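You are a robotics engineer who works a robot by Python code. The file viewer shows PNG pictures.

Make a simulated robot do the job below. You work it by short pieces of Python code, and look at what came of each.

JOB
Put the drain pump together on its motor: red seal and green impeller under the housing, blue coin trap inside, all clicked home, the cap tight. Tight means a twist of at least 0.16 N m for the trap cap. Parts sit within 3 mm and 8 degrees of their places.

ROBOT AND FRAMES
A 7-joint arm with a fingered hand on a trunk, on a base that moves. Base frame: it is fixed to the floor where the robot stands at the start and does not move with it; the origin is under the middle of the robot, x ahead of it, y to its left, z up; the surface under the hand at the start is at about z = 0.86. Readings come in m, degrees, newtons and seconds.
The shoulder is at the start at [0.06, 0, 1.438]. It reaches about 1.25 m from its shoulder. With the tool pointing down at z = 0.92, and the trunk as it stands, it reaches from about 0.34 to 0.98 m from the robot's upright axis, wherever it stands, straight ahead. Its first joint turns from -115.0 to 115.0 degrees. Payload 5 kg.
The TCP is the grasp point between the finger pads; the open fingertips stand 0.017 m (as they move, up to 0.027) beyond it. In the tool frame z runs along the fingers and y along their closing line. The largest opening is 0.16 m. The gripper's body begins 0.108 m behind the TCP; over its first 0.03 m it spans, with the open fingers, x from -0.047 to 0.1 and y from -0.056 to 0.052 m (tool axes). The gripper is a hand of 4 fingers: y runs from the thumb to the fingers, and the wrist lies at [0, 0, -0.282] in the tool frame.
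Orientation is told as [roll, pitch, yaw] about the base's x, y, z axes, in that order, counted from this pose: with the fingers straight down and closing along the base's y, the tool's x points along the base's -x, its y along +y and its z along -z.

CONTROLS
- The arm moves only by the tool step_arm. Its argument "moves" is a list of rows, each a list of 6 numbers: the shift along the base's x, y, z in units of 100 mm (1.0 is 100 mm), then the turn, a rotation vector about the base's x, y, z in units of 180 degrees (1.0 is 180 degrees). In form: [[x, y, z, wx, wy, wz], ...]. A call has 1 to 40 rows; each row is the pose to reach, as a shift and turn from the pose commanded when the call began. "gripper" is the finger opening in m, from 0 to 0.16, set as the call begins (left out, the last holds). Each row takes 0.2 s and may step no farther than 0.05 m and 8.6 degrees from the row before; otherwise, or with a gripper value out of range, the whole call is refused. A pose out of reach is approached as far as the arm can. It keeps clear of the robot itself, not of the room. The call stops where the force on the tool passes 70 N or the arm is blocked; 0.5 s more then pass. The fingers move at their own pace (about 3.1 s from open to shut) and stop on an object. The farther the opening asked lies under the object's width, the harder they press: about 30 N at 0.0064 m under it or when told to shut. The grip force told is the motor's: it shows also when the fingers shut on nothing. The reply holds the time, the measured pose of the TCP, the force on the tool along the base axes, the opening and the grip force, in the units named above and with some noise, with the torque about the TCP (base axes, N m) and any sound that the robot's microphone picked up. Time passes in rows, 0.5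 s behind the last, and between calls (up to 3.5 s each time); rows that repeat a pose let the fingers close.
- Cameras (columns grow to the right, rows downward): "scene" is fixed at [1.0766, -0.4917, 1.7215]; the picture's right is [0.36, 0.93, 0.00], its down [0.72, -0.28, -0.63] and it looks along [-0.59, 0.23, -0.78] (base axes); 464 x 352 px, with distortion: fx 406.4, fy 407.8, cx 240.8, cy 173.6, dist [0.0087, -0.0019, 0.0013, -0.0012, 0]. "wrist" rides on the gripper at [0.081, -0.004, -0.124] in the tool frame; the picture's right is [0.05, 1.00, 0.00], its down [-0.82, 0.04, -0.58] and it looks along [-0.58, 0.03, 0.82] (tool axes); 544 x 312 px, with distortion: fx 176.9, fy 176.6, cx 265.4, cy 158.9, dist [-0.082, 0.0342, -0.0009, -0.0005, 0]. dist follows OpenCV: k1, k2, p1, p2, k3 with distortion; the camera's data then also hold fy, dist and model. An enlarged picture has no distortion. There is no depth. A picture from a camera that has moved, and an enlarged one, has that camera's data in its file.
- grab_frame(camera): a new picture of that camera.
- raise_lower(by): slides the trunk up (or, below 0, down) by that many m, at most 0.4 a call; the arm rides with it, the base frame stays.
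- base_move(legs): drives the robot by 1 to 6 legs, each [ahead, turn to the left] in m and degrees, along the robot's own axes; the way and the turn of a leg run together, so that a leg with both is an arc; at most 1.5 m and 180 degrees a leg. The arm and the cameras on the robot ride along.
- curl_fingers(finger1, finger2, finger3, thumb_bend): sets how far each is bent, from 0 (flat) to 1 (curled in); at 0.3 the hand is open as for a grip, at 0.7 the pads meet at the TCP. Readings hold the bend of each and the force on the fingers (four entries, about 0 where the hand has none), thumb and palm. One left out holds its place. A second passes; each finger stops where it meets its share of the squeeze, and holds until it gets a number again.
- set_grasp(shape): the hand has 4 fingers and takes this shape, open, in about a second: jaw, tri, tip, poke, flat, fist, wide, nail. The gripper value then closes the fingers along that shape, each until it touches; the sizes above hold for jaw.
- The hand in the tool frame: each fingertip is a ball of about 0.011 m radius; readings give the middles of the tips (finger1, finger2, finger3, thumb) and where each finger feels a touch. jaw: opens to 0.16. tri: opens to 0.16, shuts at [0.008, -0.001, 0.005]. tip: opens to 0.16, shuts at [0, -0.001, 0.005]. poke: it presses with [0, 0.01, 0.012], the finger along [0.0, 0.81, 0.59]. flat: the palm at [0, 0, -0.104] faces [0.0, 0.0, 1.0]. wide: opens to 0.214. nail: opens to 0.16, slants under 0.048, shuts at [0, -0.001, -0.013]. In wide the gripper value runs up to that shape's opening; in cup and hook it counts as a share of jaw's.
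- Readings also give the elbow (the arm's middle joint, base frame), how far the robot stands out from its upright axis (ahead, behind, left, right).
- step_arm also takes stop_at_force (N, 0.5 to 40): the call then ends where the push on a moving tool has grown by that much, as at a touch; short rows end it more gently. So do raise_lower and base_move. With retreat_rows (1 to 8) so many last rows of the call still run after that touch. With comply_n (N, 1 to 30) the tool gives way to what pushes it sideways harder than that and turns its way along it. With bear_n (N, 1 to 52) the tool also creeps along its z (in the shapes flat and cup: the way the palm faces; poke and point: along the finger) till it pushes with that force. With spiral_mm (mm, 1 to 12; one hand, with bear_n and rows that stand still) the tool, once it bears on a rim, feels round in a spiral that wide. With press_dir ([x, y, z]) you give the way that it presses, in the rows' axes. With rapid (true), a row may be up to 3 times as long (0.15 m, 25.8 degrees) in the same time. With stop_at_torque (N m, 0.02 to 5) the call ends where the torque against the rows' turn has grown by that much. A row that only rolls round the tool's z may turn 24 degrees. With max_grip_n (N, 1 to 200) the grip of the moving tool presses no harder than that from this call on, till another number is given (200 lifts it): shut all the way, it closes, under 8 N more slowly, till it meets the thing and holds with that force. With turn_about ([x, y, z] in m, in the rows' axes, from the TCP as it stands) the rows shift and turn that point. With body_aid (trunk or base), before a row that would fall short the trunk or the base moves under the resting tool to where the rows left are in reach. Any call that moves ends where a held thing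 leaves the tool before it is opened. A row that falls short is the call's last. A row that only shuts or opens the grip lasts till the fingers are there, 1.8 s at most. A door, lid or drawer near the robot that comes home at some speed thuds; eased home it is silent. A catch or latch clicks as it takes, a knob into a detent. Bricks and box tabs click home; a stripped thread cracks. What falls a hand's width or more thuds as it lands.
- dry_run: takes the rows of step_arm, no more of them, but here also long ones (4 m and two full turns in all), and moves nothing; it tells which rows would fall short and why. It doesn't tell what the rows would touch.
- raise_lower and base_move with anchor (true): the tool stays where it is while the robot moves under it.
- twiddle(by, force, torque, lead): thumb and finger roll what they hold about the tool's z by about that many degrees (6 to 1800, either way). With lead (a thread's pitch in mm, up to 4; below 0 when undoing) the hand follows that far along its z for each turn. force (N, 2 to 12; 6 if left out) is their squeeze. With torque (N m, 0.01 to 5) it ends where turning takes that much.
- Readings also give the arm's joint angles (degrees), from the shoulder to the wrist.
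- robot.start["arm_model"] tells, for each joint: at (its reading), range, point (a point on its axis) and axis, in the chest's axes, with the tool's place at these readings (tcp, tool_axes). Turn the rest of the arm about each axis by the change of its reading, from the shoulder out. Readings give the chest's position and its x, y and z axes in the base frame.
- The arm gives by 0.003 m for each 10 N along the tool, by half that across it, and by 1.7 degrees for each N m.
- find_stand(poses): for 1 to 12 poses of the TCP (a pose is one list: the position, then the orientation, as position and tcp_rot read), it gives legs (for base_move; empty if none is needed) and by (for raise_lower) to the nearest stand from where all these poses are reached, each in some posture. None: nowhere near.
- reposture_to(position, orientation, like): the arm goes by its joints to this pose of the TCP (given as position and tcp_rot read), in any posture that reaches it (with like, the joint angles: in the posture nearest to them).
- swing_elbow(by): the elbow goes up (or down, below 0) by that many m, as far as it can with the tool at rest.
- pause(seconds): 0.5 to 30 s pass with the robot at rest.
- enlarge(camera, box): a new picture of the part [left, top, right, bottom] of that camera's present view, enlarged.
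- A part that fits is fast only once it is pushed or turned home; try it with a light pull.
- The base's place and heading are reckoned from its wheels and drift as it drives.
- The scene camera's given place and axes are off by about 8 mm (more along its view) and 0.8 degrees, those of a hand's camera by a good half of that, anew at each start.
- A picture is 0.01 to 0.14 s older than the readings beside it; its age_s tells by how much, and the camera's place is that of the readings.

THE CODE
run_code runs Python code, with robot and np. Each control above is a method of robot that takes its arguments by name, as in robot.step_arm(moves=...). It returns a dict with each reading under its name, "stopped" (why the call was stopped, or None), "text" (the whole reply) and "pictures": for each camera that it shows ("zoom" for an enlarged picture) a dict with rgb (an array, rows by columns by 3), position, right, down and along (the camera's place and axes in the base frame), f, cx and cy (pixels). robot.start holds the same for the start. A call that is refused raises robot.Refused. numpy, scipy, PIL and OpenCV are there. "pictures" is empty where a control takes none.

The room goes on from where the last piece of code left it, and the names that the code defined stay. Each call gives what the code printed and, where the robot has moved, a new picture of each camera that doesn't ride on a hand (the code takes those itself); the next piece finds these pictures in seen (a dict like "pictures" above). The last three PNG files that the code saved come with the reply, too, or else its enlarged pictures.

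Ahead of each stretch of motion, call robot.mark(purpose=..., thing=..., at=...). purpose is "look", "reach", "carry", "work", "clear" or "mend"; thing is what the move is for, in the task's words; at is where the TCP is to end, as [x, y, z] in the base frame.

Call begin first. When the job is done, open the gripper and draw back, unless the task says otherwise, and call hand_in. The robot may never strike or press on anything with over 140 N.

Request:
begin()

```text
The code runs in /workdir/runs/start0.
t: 0.0
position: [0.3731, -0.6385, 1.0939]
tcp_rot: [0.0, 0.0, 0.0]
ft_force: [0.3, 0.3, 0.1]
moment: [0.03, 0.03, 0.02]
finger_gap: 0.16
grasp_force: 0.0
shape: jaw
bend: [0.3, 0.3, 0.3, 0.3]
finger forces: [0.0, 0.0, 0.0, 0.0, 0.0, 0.1]
fingertips: [[0.0303, 0.0898, 0.0066], [-0.0003, 0.0892, 0.0073], [-0.0297, 0.0899, 0.0061], [0.0001, -0.0912, 0.0042]]
joint angles: [84.4, 54.3, 29.7, 94.7, -37.6, 41.4, -126.0]
elbow: [0.1234, -0.4251, 1.6986]
trunk travel left (down, up): [-0.793, 0.197]
robot x, y, heading: [-0.0004, 0.001, 0.3]
stands out: [0.444, 0.31, 0.35, 0.747]
chest position: [-0.0008, -0.0011, 1.4377]
chest axes: [[1.0, 0.0, 0.0], [0.0, 1.0, 0.0002], [0.0, -0.0002, 1.0]]
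at 0 s; pictures: scene
```

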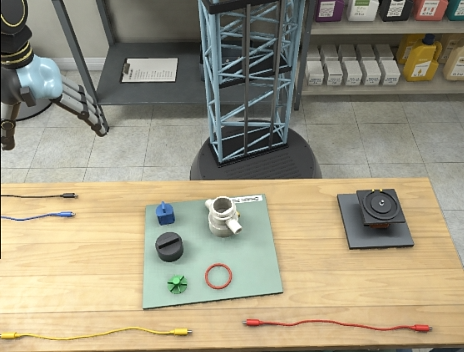

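```python
print(robot.start.keys())
for k,v in robot.start.items():
    if k!='pictures' and k!='text': print(k,v)
from PIL import Image
def save(p,name,s=1):
    im=Image.fromarray(p['rgb'].astype(np.uint8))
    if s!=1: im=im.resize((int(im.width*s),int(im.height*s)),Image.LANCZOS)
    im.save(name)
a=robot.enlarge(camera='scene',box=[135,185,290,315]); za=a['pictures']['zoom']; save(za,'a.png')
b=robot.enlarge(camera='scene',box=[330,175,425,260]); zb=b['pictures']['zoom']; save(zb,'b.png')
print({k:v for k,v in za.items() if k!='rgb'}, za['rgb'].shape)
w=robot.grab_frame(camera='wrist')['pictures']['wrist']; save(w,'w.png',2)
print({k:v for k,v in w.items() if k!='rgb'})
```

```text
dict_keys(['stopped', 'text', 't', 'position', 'tcp_rot', 'ft_force', 'moment', 'finger_gap', 'grasp_force', 'shape', 'bend', 'finger forces', 'fingertips', 'joint angles', 'elbow', 'trunk travel left (down, up)', 'robot x, y, heading', 'stands out', 'chest position', 'chest axes', 'pictures', 'arm_model'])
stopped None
t 0.0
position [0.3731, -0.6385, 1.0939]
tcp_rot [0.0, 0.0, 0.0]
ft_force [0.3, 0.3, 0.1]
moment [0.03, 0.03, 0.02]
finger_gap 0.16
grasp_force 0.0
shape jaw
bend [0.3, 0.3, 0.3, 0.3]
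finger forces [0.0, 0.0, 0.0, 0.0, 0.0, 0.1]
fingertips [[0.0303, 0.0898, 0.0066], [-0.0003, 0.0892, 0.0073], [-0.0297, 0.0899, 0.0061], [0.0001, -0.0912, 0.0042]]
joint angles [84.4, 54.3, 29.7, 94.7, -37.6, 41.4, -126.0]
elbow [0.1234, -0.4251, 1.6986]
trunk travel left (down, up) [-0.793, 0.197]
robot x, y, heading [-0.0004, 0.001, 0.3]
stands out [0.444, 0.31, 0.35, 0.747]
chest position [-0.0008, -0.0011, 1.4377]
chest axes [[1.0, 0.0, 0.0], [0.0, 1.0, 0.0002], [0.0, -0.0002, 1.0]]
arm_model {'at': [84.42, 54.26, 29.72, 94.71, -37.56, 41.39, -126.02], 'range': [[-112.0, 112.0], [-18.0, 155.0], [-147.0, 147.0], [2.0, 147.0], [-164.0, 164.0], [-115.0, 115.0], [-172.0, 172.0]], 'point': [[0.06, 0.0003, -0.0999], [0.06, 0.0003, 0.0001], [0.0718, -0.1206, 0.0876], [0.1228, -0.4226, 0.2613], [0.207, -0.5164, 0.1733], [0.3745, -0.6382, -0.0618], [0.3744, -0.6383, -0.1318]], 'axis': [[0.0, -0.0002, -1.0], [0.9953, 0.0973, 0.0], [0.0789, -0.8077, 0.5843], [0.8361, 0.3728, 0.4024], [0.5345, -0.389, -0.7503], [0.5877, 0.8091, -0.0008], [-0.0005, -0.0006, -1.0]], 'slides': [False, False, False, False, False, False, False], 'tcp': [0.3743, -0.6384, -0.3435], 'tool_axes': [[-1.0, -0.0004, 0.0005], [-0.0004, 1.0, -0.0006], [-0.0005, -0.0006, -1.0]]}
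{'position': array([ 1.0766, -0.4917,  1.7215]), 'right': array([0.362 , 0.9322, 0.    ]), 'down': array([ 0.7245, -0.2813, -0.6293]), 'along': array([-0.5866,  0.2278, -0.7772]), 'f': 1114.3, 'cx': 309.3, 'cy': -31.1, 'age_s': 0.075} (354, 464, 3)
{'position': array([ 0.2927, -0.6435,  1.2181]), 'right': array([-0.0515,  0.9986, -0.0013]), 'down': array([0.8162, 0.0428, 0.5762]), 'along': array([ 0.5755,  0.0287, -0.8173]), 'f': 176.9, 'cx': 265.4, 'cy': 158.9, 'fy': 176.6, 'dist': array([-0.082 ,  0.0342, -0.0009, -0.0005,  0.    ]), 'model': 'radial', 'age_s': 0.027}
at 0 s; pictures: a.png, b.png, w.png
```

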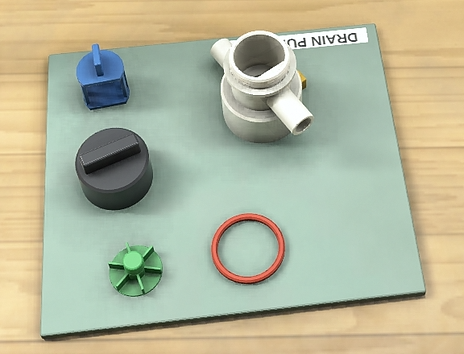

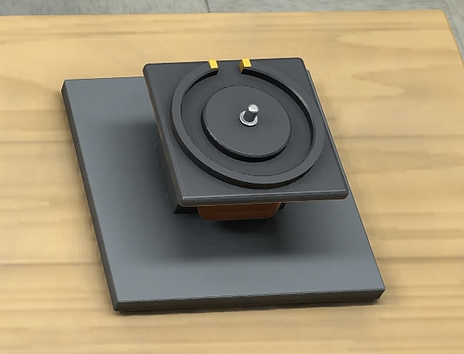

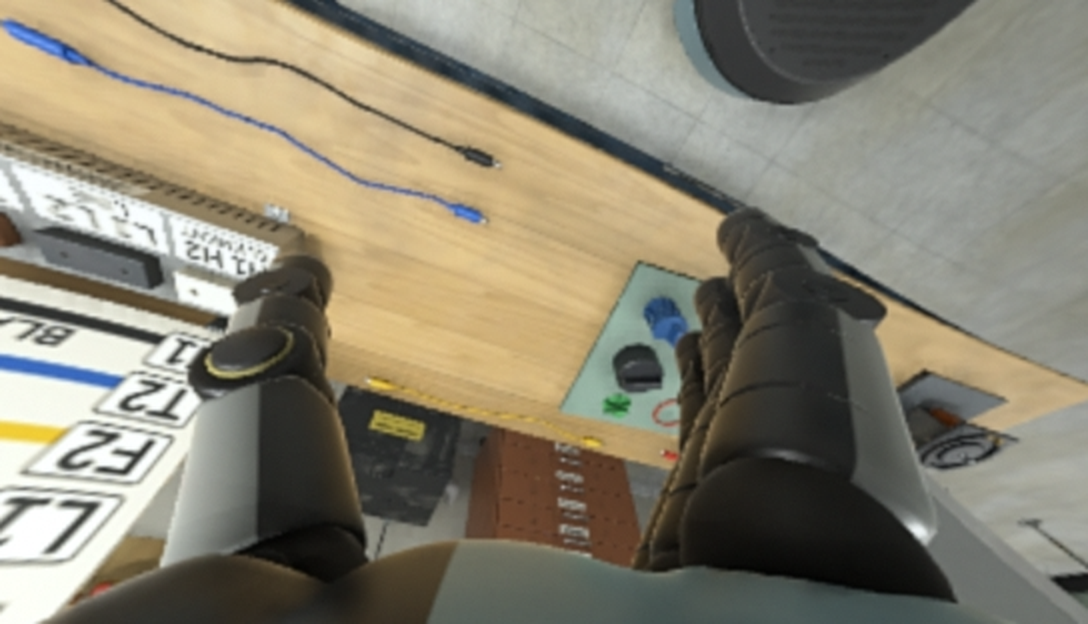

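```python
Z={}
def zoom(name,box,cam='scene',s=2):
    r=robot.enlarge(camera=cam,box=box); z=r['pictures']['zoom']; Z[name]=z; save(z,name+'.png',s); 
    print(name,z['rgb'].shape,z['f'],z['cx'],z['cy'])
    return z
zoom('housing',[187,188,264,246])
zoom('trap',[133,193,210,251])
zoom('motor',[345,178,422,236])
```

```text
housing (354, 464, 3) 2449.5 324.1 -83.1
trap (354, 464, 3) 2452.2 649.5 -113.6
motor (354, 464, 3) 2447.0 -627.3 -22.6
at 0 s; pictures: housing.png, trap.png, motor.png
```

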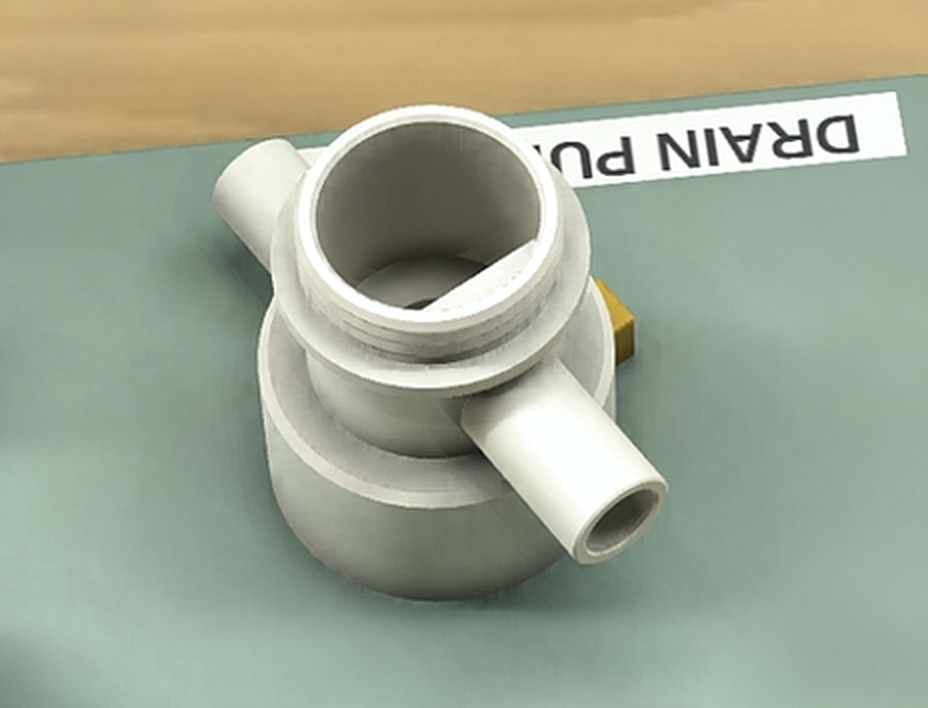

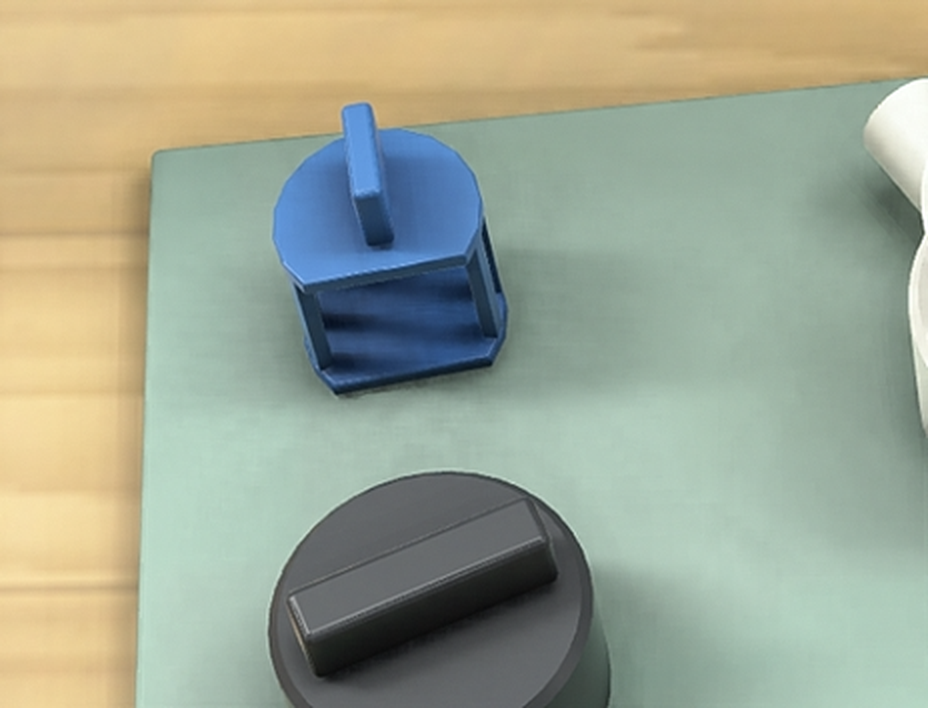

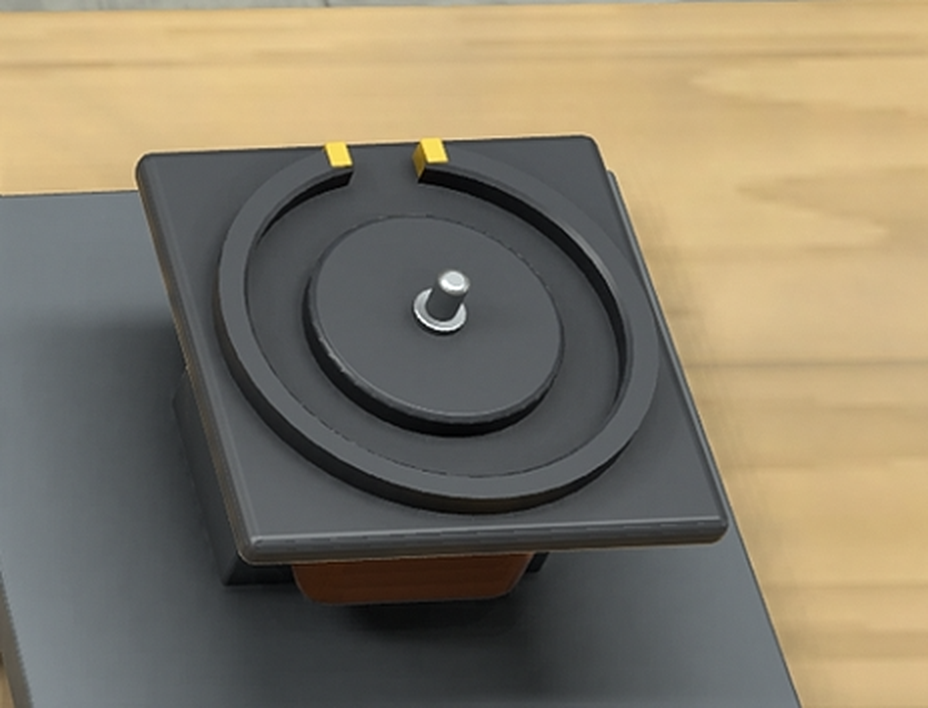

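```python
zoom('cap',[133,220,210,278])
zoom('imp',[160,248,237,306])
save(robot.grab_frame(camera='scene')['pictures']['scene'],'scene.png',3)
```

```text
cap (354, 464, 3) 2454.9 649.7 -275.8
imp (354, 464, 3) 2452.2 486.5 -443.4
at 0 s; pictures: cap.png, imp.png, scene.png
```

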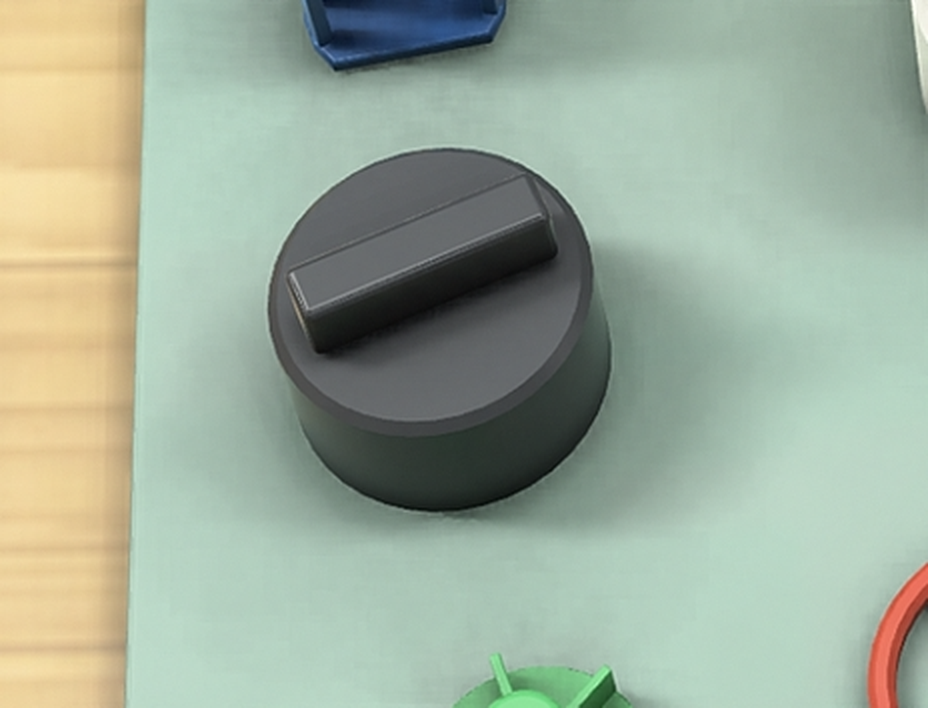

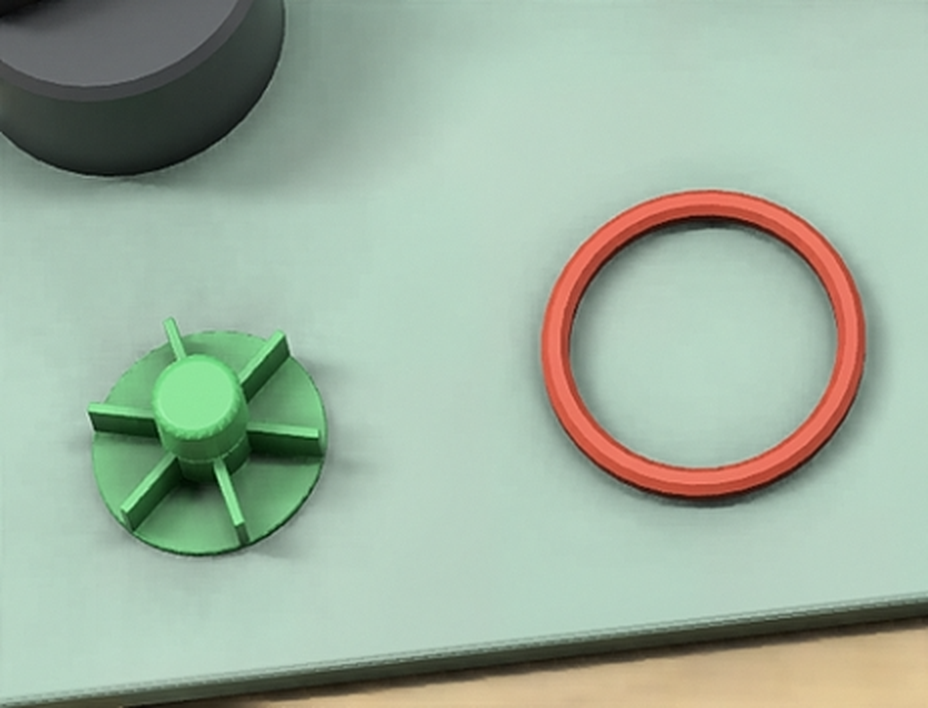

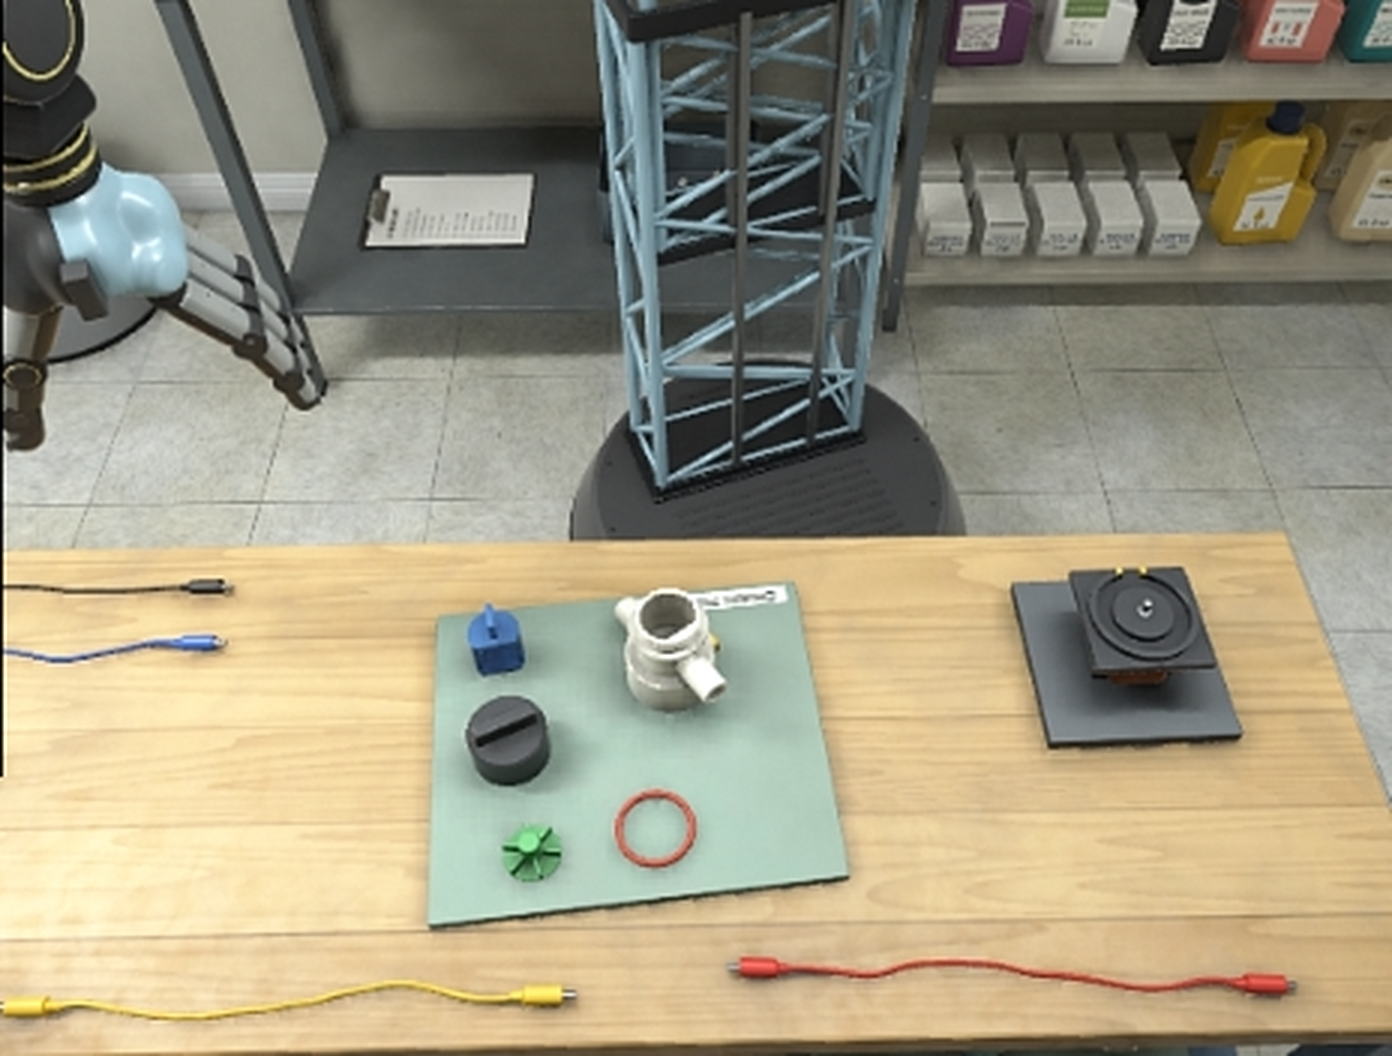

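```python
import cv2
from scipy.spatial.transform import Rotation as Rot
from scipy.optimize import least_squares
np.set_printoptions(precision=4,suppress=True,linewidth=150)
def ray(p,u,v):
    fy=p.get('fy',p['f'])
    if 'dist' in p and p['dist'] is not None:
        K=np.array([[p['f'],0,p['cx']],[0,fy,p['cy']],[0,0,1]])
        x,y=cv2.undistortPointsIter(np.array([[[u,v]]],float),K,np.array(p['dist'],float),None,None,(3,100,1e-9))[0,0]
    else: x,y=(u-p['cx'])/p['f'],(v-p['cy'])/fy
    d=x*np.array(p['right'])+y*np.array(p['down'])+np.array(p['along'])
    return np.array(p['position']),d/np.linalg.norm(d)
def onz(p,u,v,z,s=1):
    o,d=ray(p,(u+.5)/s-.5,(v+.5)/s-.5); return o+d*(z-o[2])/d[2]
def proj(p,P,s=1):
    P=np.atleast_2d(P)-np.array(p['position'])
    zc=P@np.array(p['along']); x=P@np.array(p['right'])/zc; y=P@np.array(p['down'])/zc
    if 'dist' in p and p['dist'] is not None:
        k1,k2,p1,p2,k3=p['dist']; r2=x*x+y*y; g=1+k1*r2+k2*r2**2+k3*r2**3
        x,y=x*g+2*p1*x*y+p2*(r2+2*x*x), y*g+p1*(r2+2*y*y)+2*p2*x*y
    return (np.c_[x*p['f']+p['cx'],y*p.get('fy',p['f'])+p['cy']]+.5)*s-.5
def circfit(p,pts,z,s=2):
    P=np.array([onz(p,u,v,z,s) for u,v in pts])[:,:2]
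    A=np.c_[2*P,np.ones(len(P))]; c=np.linalg.lstsq(A,(P**2).sum(1),rcond=None)[0]
    r=np.sqrt(c[2]+c[0]**2+c[1]**2)
    return c[:2],r,np.abs(np.linalg.norm(P-c[:2],axis=1)-r).max()
zm=0.865
print('seal outer',circfit(Z['imp'],[(541,345),(705,190),(865,335),(700,498),(590,238),(820,232),(590,455),(818,450)],zm+.002))
print('seal inner',circfit(Z['imp'],[(570,345),(705,217),(838,340),(700,468)],zm+.002))
print('imp disc',circfit(Z['imp'],[(92,450),(205,553),(326,430),(220,331),(120,518),(290,518)],zm+.002))
for z in (.02,.025,.03): print('imp hub',z,circfit(Z['imp'],[(153,398),(198,354),(243,398),(198,440)],zm+z))
print('cap bottom',circfit(Z['cap'],[(302,430),(360,493),(440,511),(530,487),(595,420),(611,360)],zm))
for z in (.02,.025,.03): print('cap top',z,circfit(Z['cap'],[(268,310),(440,148),(594,270),(420,437),(310,200),(560,370)],zm+z))
print('hous bottom',circfit(Z['housing'],[(275,490),(330,567),(430,600),(520,580)],zm))
for z in (.06,.07,.08,.09): print('hous top',z,circfit(Z['housing'],[(298,215),(430,104),(560,215),(430,332),(335,138),(335,298)],zm+z))
S=robot.grab_frame(camera='scene')['pictures']['scene']
print('mat',[onz(S,u,v,zm,3) for u,v in [(438,617),(793,582),(848,876),(429,922)]])
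print('motor plate',[onz(S,u,v,.868,3) for u,v in [(1012,583),(1050,742),(1241,735)]])
for z in (.91,.92,.93,.94):
  print('motor',z,[onz(Z['motor'],u,v,z,2) for u,v in [(138,155),(590,136),(727,522),(243,545)]], circfit(Z['motor'],[(315,310),(410,215),(562,330),(460,420)],z))
```

```text
seal outer (array([ 0.6878, -0.3946]), np.float64(0.03043651092255271), np.float64(0.00041285577959134304))
seal inner (array([ 0.6878, -0.3946]), np.float64(0.024998850553950173), np.float64(3.385324197682088e-05))
imp disc (array([ 0.6735, -0.4857]), np.float64(0.02148351775606638), np.float64(0.0003422180407853248))
imp hub 0.02 (array([ 0.6731, -0.4856]), np.float64(0.008230727612670807), np.float64(8.049725437722817e-05))
imp hub 0.025 (array([ 0.6755, -0.4857]), np.float64(0.0081815301972093), np.float64(8.001609920557651e-05))
imp hub 0.03 (array([ 0.6779, -0.4857]), np.float64(0.008132332781682388), np.float64(7.953494410014618e-05))
cap bottom (array([ 0.5852, -0.4779]), np.float64(0.030748767184008), np.float64(0.00019535180625260273))
cap top 0.02 (array([ 0.5786, -0.4779]), np.float64(0.03157598867074249), np.float64(0.0006977952783201111))
cap top 0.025 (array([ 0.5816, -0.478 ]), np.float64(0.0313872499458697), np.float64(0.0006936243561566496))
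cap top 0.03 (array([ 0.5845, -0.478 ]), np.float64(0.031198511221001514), np.float64(0.0006894534339908567))
hous bottom (array([ 0.5661, -0.3392]), np.float64(0.034294857248672914), np.float64(8.692880587365948e-05))
hous top 0.06 (array([ 0.5497, -0.3335]), np.float64(0.026496885966963608), np.float64(0.0008209805517928985))
hous top 0.07 (array([ 0.5563, -0.3355]), np.float64(0.026164219476477967), np.float64(0.0008106732002359819))
hous top 0.08 (array([ 0.5629, -0.3375]), np.float64(0.025831552985995942), np.float64(0.0008003658486730389))
hous top 0.09 (array([ 0.5696, -0.3395]), np.float64(0.02549888649550733), np.float64(0.000790058497118544))
mat [array([ 0.439, -0.504,  0.865]), array([ 0.5146, -0.2085,  0.865 ]), array([ 0.7728, -0.2758,  0.865 ]), array([ 0.6951, -0.5686,  0.865 ])]
motor plate [array([ 0.5861, -0.0331,  0.868 ]), array([ 0.732 , -0.0824,  0.868 ]), array([0.781 , 0.0613, 0.868 ])]
motor 0.91 [array([ 0.6177, -0.005 ,  0.91  ]), array([0.6473, 0.0848, 0.91  ]), array([0.7366, 0.0549, 0.91  ]), array([ 0.707, -0.036,  0.91 ])] (array([0.6745, 0.0299]), np.float64(0.024764774415510647), np.float64(0.00031063875858970344))
motor 0.92 [array([ 0.6233, -0.011 ,  0.92  ]), array([0.6526, 0.0777, 0.92  ]), array([0.7408, 0.0482, 0.92  ]), array([ 0.7115, -0.0416,  0.92  ])] (array([0.6794, 0.0234]), np.float64(0.024459601594623452), np.float64(0.0003068108009915242))
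motor 0.93 [array([ 0.629, -0.017,  0.93 ]), array([0.6579, 0.0706, 0.93  ]), array([0.745 , 0.0414, 0.93  ]), array([ 0.7161, -0.0472,  0.93  ])] (array([0.6844, 0.017 ]), np.float64(0.02415442877373469), np.float64(0.0003029828433951248))
motor 0.94 [array([ 0.6346, -0.023 ,  0.94  ]), array([0.6632, 0.0635, 0.94  ]), array([0.7492, 0.0347, 0.94  ]), array([ 0.7206, -0.0528,  0.94  ])] (array([0.6894, 0.0106]), np.float64(0.023849255952839928), np.float64(0.0002991548858029651))
at 0 s; pictures: none, as the robot has not moved
```

```python
zoom('f1',[0,75,120,165])
zoom('f2',[90,105,210,195],'wrist')
zoom('f3',[325,90,465,195],'wrist')
```

```text
f1 (354, 464, 3) 1586.2 934.4 385.6
f2 (314, 544, 3) 585.4 669.3 187.0
f3 (314, 544, 3) 503.3 -112.4 204.7
at 0 s; pictures: f1.png, f2.png, f3.png
```

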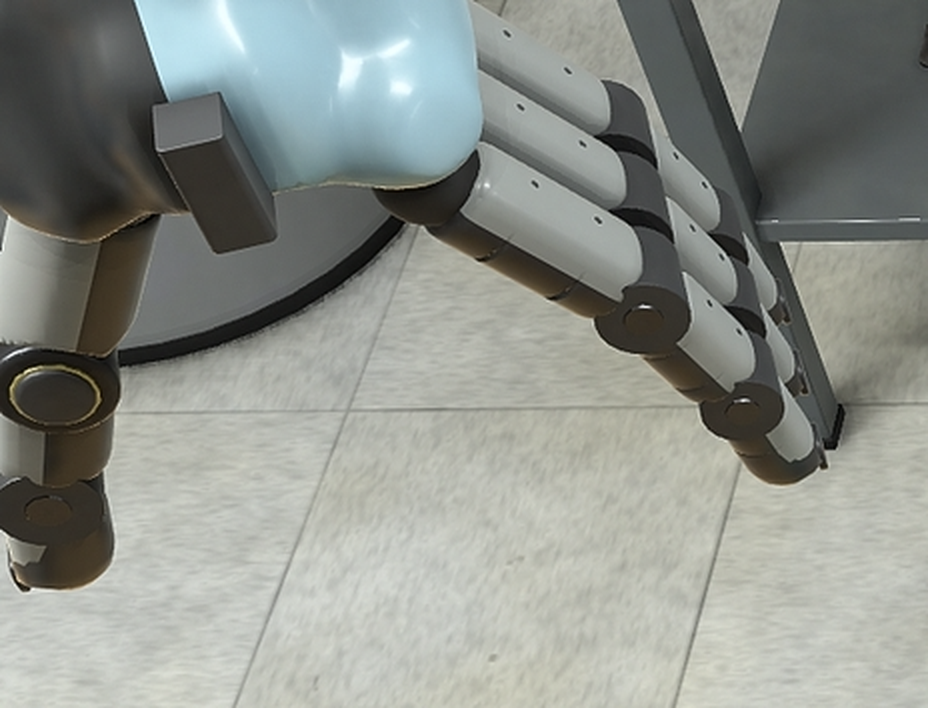

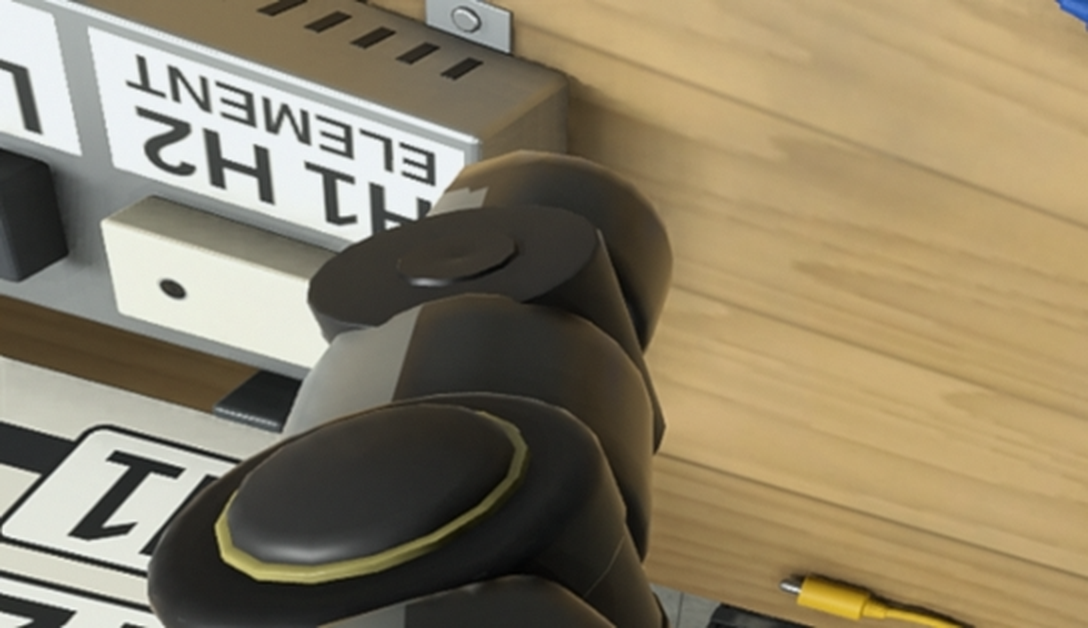

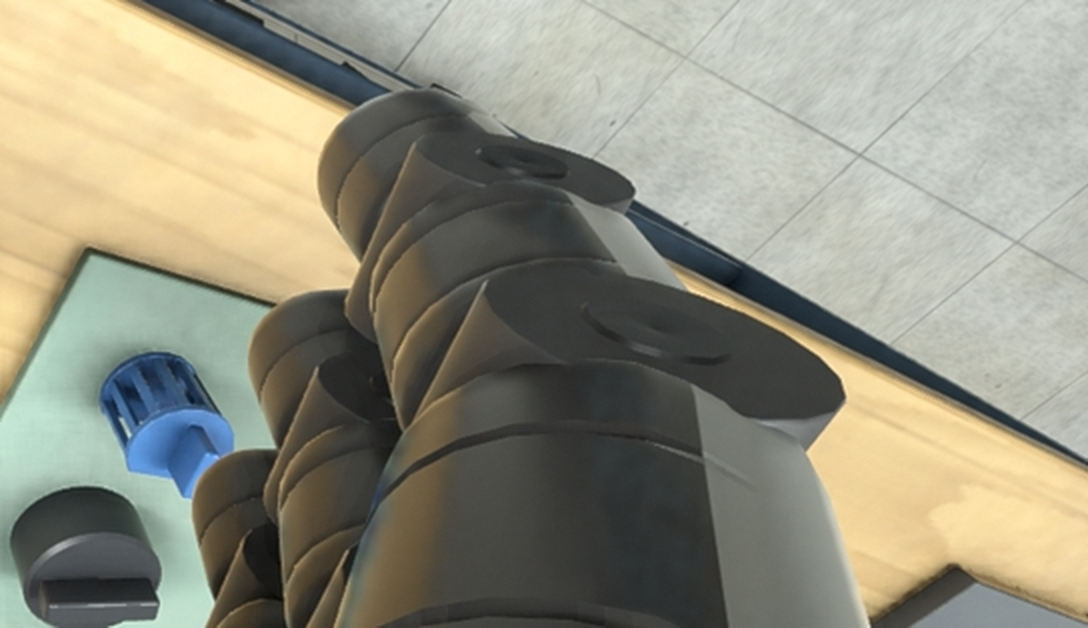

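```python
R0=np.diag([-1.,1,-1])
def Rof(rpy): return Rot.from_euler('xyz',rpy,degrees=True)
class St: pass
st=St(); st.p=np.array(robot.start['position'],float); st.rpy=np.array([0.,0,0]); st.last=robot.start
LOG=[]
def show(r,keys=('t','position','tcp_rot','ft_force','moment','finger_gap','grasp_force','finger forces','fingertips','joint angles')):
    std={'stopped','text','t','position','tcp_rot','ft_force','moment','finger_gap','grasp_force','shape','bend','finger forces','fingertips','joint angles','elbow','trunk travel left (down, up)','robot x, y, heading','stands out','chest position','chest axes','pictures'}
    print('stopped:',r.get('stopped'),'|',' | '.join(f'{k} {r[k]}' for k in keys if k in r))
    for k in r:
        if k not in std: print('   ',k,r[k])
    for l in r['text'].split('\n'):
        if l.split(':')[0] not in r: print('   >',l)
def rows_from(poses):
    out=[]
    for p,rpy in poses:
        if abs(rpy[0]-st.rpy[0])+abs(rpy[1]-st.rpy[1])<1e-9: rv=np.array([0,0,(rpy[2]-st.rpy[2])/180])
        else: rv=(Rof(rpy)*Rof(st.rpy).inv()).as_rotvec()/np.pi
        out.append([float(x) for x in np.r_[(np.array(p)-st.p)*10,rv]])
    return out
def path(pts,rpy=None,step=0.035,astep=7.0,n=None,blend=0.03,ease=True):
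    P=[st.p.copy()]+[np.array(q,float) for q in pts]
    rpy=st.rpy.copy() if rpy is None else np.array(rpy,float)
    D=[P[0]]
    for i in range(1,len(P)-1):
        a,b,c=P[i-1],P[i],P[i+1]; la,lc=np.linalg.norm(b-a),np.linalg.norm(c-b)
        s=b+(a-b)*min(blend/la,.5); e=b+(c-b)*min(blend/lc,.5)
        for t in np.linspace(0,1,12): D.append((1-t)**2*s+2*t*(1-t)*b+t*t*e)
    D.append(P[-1]); D=np.array(D)
    L=np.r_[0,np.cumsum(np.linalg.norm(np.diff(D,axis=0),axis=1)+1e-9)]
    ang=np.abs(rpy-st.rpy).max()
    k=1.33 if ease else 1
    if n is None: n=int(max(np.ceil(L[-1]*k/step),np.ceil(ang*k/astep),1))
    t=np.arange(1,n+1)/n
    if ease:
        a=.25; v=1/(1-a); s=np.where(t<a,v*t*t/(2*a),np.where(t>1-a,1-v*(1-t)**2/(2*a),v*(t-a/2)))
    else: s=t
    return [(np.array([np.interp(x*L[-1],L,D[:,j]) for j in range(3)]),st.rpy+(rpy-st.rpy)*x) for x in s]
def run(poses,quiet=False,**kw):
    r=robot.step_arm(moves=rows_from(poses),**kw)
    if r['stopped'] is None and not any(k in kw for k in('bear_n','comply_n')):
        st.p=np.array(poses[-1][0],float); st.rpy=np.array(poses[-1][1],float)
    else:
        st.p=np.array(r['position'],float)
        y=r['tcp_rot'][2]; ye=poses[-1][1][2]
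        if abs(ye-st.rpy[2])>1e-6 and r['stopped'] is not None:
            lo,hi=sorted([ye,st.rpy[2]]); c=[y+360*k for k in(-2,-1,0,1,2)]
            st.rpy=np.array([st.rpy[0],st.rpy[1],min(c,key=lambda v:abs(v-np.clip(v,lo,hi)))])
        else: st.rpy=np.array(poses[-1][1],float)
    st.last=r; LOG.append(r)
    if not quiet: show(r)
    return r
def go(pts,rpy=None,step=0.035,astep=7.0,n=None,blend=0.03,ease=True,hold=0,**kw):
    ps=path(pts,rpy,step,astep,n,blend,ease); ps+= [ps[-1]]*hold
    return run(ps,**kw)
W={}
def wpic(name,s=2):
    r=robot.grab_frame(camera='wrist'); p=r['pictures']['wrist']; p['tcp']=np.array(st.last['position']); p['rpy']=np.array(st.last['tcp_rot']); p['cmd']=(st.p.copy(),st.rpy.copy()); p['tips']=st.last['fingertips']; W[name]=p; save(p,name+'.png',s); return p
def wzoom(name,P,half=45,cam='wrist',s=2):
    ref=robot.grab_frame(camera=cam)['pictures'][cam]
    u,v=proj(ref,P)[0]; H,Wd=ref['rgb'].shape[:2]; hw=half; hh=half*H/Wd
    u=np.clip(u,hw,Wd-hw); v=np.clip(v,hh,H-hh)
    z=zoom(name,[int(round(u-hw)),int(round(v-hh)),int(round(u+hw)),int(round(v+hh))],cam,s)
    z['tcp']=np.array(st.last['position']); z['rpy']=np.array(st.last['tcp_rot']); z['cmd']=(st.p.copy(),st.rpy.copy()); z['tips']=st.last['fingertips']; z['cam']=cam
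    return z
robot.mark(purpose='reach',thing='red seal',at=[0.688,-0.395,0.892])
r=robot.set_grasp(shape='tip'); show(r)
r=go([[0.53,-0.50,1.06]],[0,0,-8],step=0.04,gripper=0.078)
wpic('w1')
print(r['text'])
```

```text
stopped: None | t 0.9 | position [0.3731, -0.6385, 1.0939] | tcp_rot [0.0, 0.0, 0.0] | ft_force [-0.1, -0.6, -0.2] | moment [0.02, 0.01, -0.01] | finger_gap 0.16 | grasp_force 0.0 | finger forces [0.0, 0.1, 0.0, 0.0, 0.0, 0.0] | fingertips [[0.0298, 0.1186, -0.0091], [-0.0003, 0.0892, 0.0073], [-0.0291, 0.1179, -0.0091], [-0.0005, -0.0935, 0.0044]] | joint angles [84.4, 54.3, 29.7, 94.7, -37.6, 41.4, -126.0]
stopped: None | t 3.0 | position [0.5312, -0.4994, 1.0602] | tcp_rot [-0.1, 0.3, -8.0] | ft_force [0.4, -0.2, -0.3] | moment [0.01, 0.0, -0.05] | finger_gap 0.0681 | grasp_force 0.0 | finger forces [0.0, 0.0, 0.0, 0.0, 0.0, 0.0] | fingertips [[0.0304, 0.1229, -0.0121], [-0.0005, 0.0364, 0.005], [-0.0304, 0.1229, -0.0121], [-0.0003, -0.0518, 0.0035]] | joint angles [64.4, 54.3, 24.5, 98.2, -35.7, 35.6, -101.1]
    joints allow a turn about the tool's z of [350.0, -90.0]
t: 3.0
position: [0.5312, -0.4994, 1.0602]
tcp_rot: [-0.1, 0.3, -8.0]
ft_force: [0.4, -0.2, -0.3]
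moment: [0.01, 0.0, -0.05]
finger_gap: 0.0681
grasp_force: 0.0
shape: tip
bend: [0.04, 0.57, 0.04, 0.5]
finger forces: [0.0, 0.0, 0.0, 0.0, 0.0, 0.0]
fingertips: [[0.0304, 0.1229, -0.0121], [-0.0005, 0.0364, 0.005], [-0.0304, 0.1229, -0.0121], [-0.0003, -0.0518, 0.0035]]
joint angles: [64.4, 54.3, 24.5, 98.2, -35.7, 35.6, -101.1]
elbow: [0.2615, -0.3752, 1.6985]
joints allow a turn about the tool's z of: [350.0, -90.0]
trunk travel left (down, up): [-0.793, 0.197]
robot x, y, heading: [-0.0004, 0.001, 0.3]
stands out: [0.598, 0.31, 0.35, 0.595]
chest position: [-0.0006, -0.001, 1.4377]
chest axes: [[1.0, -0.0001, -0.0002], [0.0001, 1.0, 0.0002], [0.0002, -0.0002, 1.0]]
at 3 s; pictures: scene, w1.png
```

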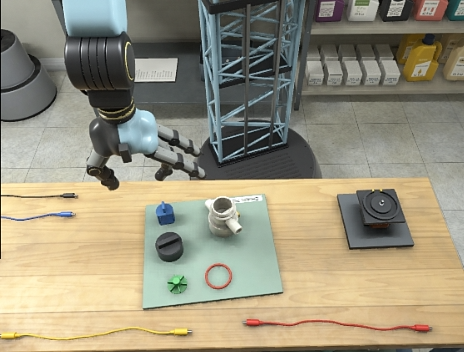

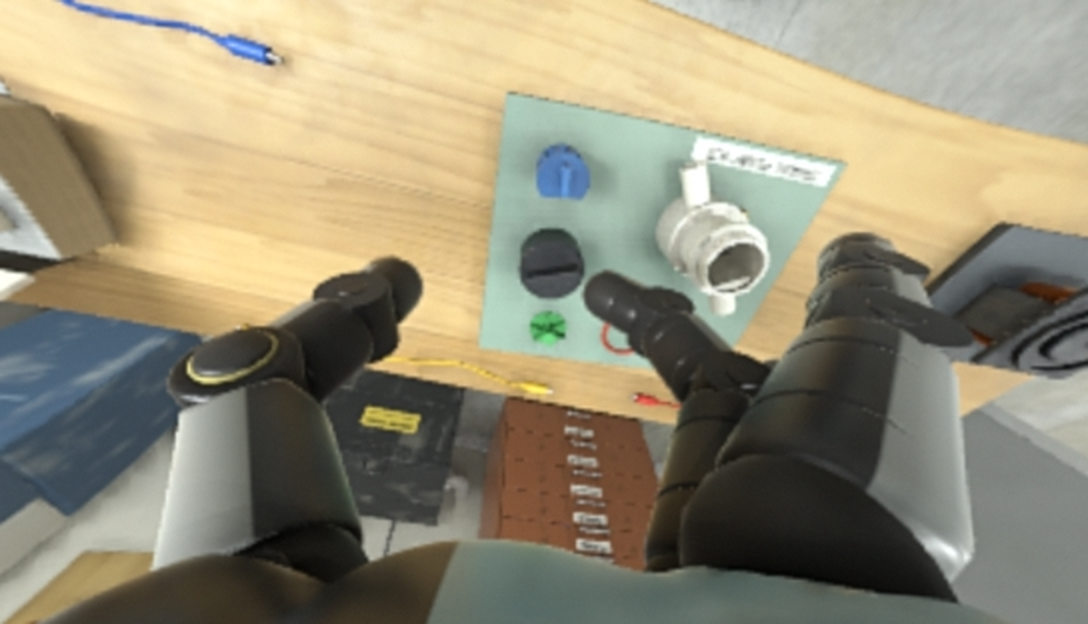

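```python
wzoom('w1h',[0.566,-0.339,0.91],50)
wzoom('w1t',[0.535,-0.47,0.88],80)
z=zoom('w1all',[225,30,435,195],'wrist'); z['tcp']=np.array(st.last['position']); z['rpy']=np.array(st.last['tcp_rot'])
r=robot.grab_frame(camera='wrist'); print(r.keys()); print(r['text'])
```

```text
w1h (314, 544, 3) 896.4 -258.3 399.3
w1t (314, 544, 3) 572.8 207.7 371.8
w1all (314, 544, 3) 320.7 147.9 244.2
dict_keys(['stopped', 'text', 'taken', 'pictures'])
taken
at 3 s; pictures: w1h.png, w1t.png, w1all.png
```

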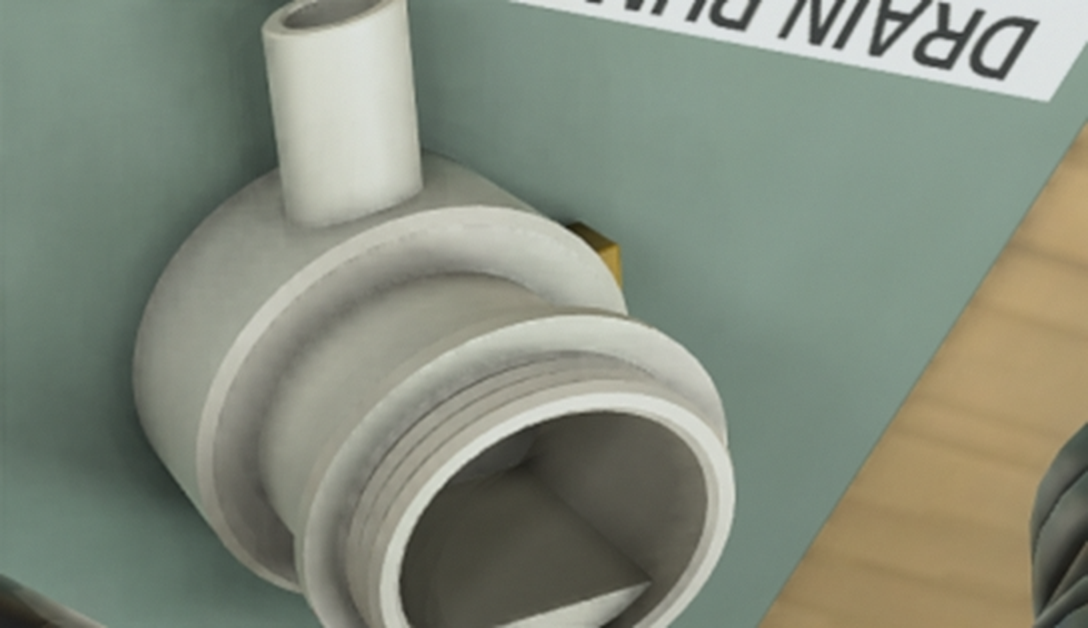

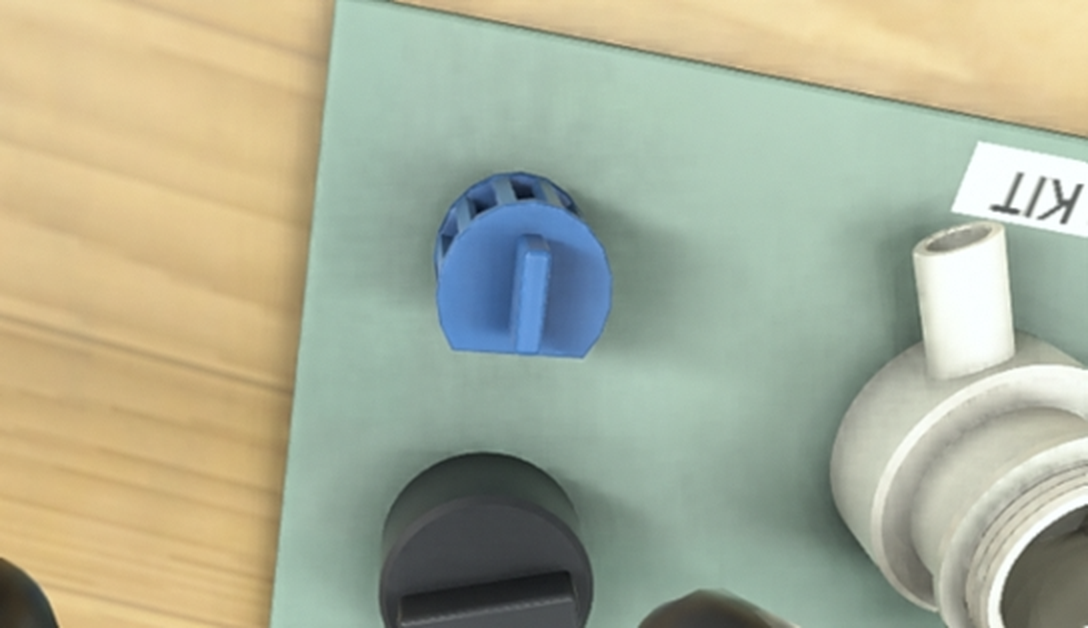

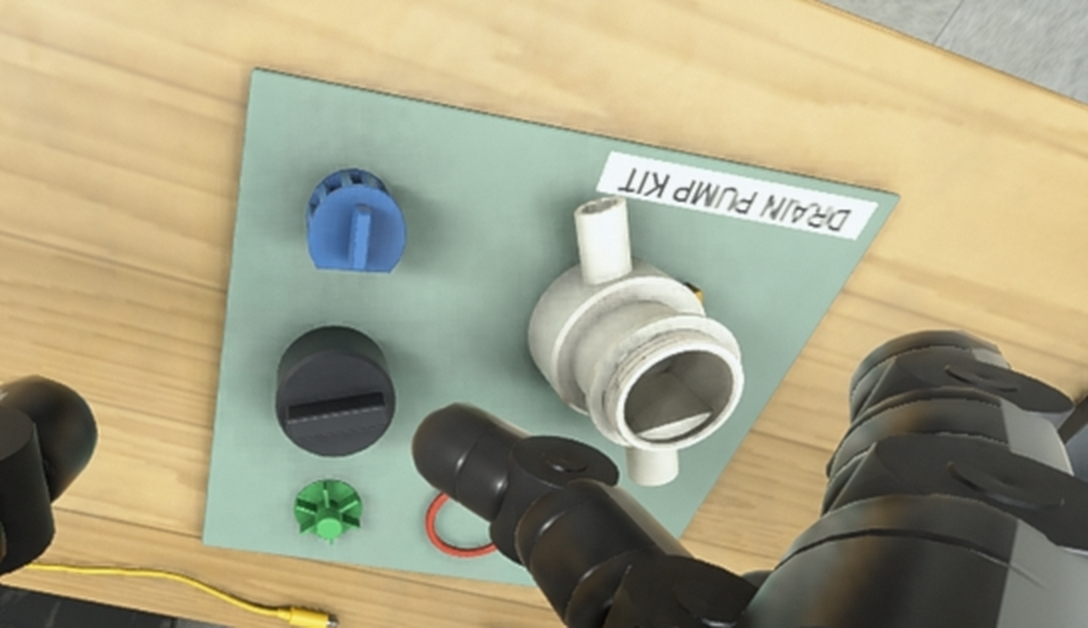

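```python
r=go([[0.64,-0.42,1.03],[0.688,-0.395,0.945]],[0,0,-20],step=0.04,blend=0.06)
wpic('w2')
wzoom('w2s',[0.688,-0.395,0.867],62)
wzoom('w2i',[0.674,-0.486,0.875],45)
```

```text
stopped: None | t 5.2 | position [0.6896, -0.3945, 0.9446] | tcp_rot [0.1, 0.0, -19.8] | ft_force [-0.8, -0.9, -0.5] | moment [-0.02, -0.01, 0.0] | finger_gap 0.0779 | grasp_force 0.1 | finger forces [0.0, 0.0, 0.0, 0.0, 0.0, 0.0] | fingertips [[0.0298, 0.1249, -0.0151], [0.0003, 0.0502, 0.0063], [-0.0295, 0.1252, -0.0151], [-0.0003, -0.0518, 0.0035]] | joint angles [45.0, 67.8, 19.6, 83.9, -33.6, 34.3, -78.7]
    joints allow a turn about the tool's z of [320.0, -110.0]
w2s (314, 544, 3) 758.0 273.6 347.1
w2i (314, 544, 3) 1018.8 719.1 337.9
at 5 s; pictures: scene, w2.png, w2s.png, w2i.png
```

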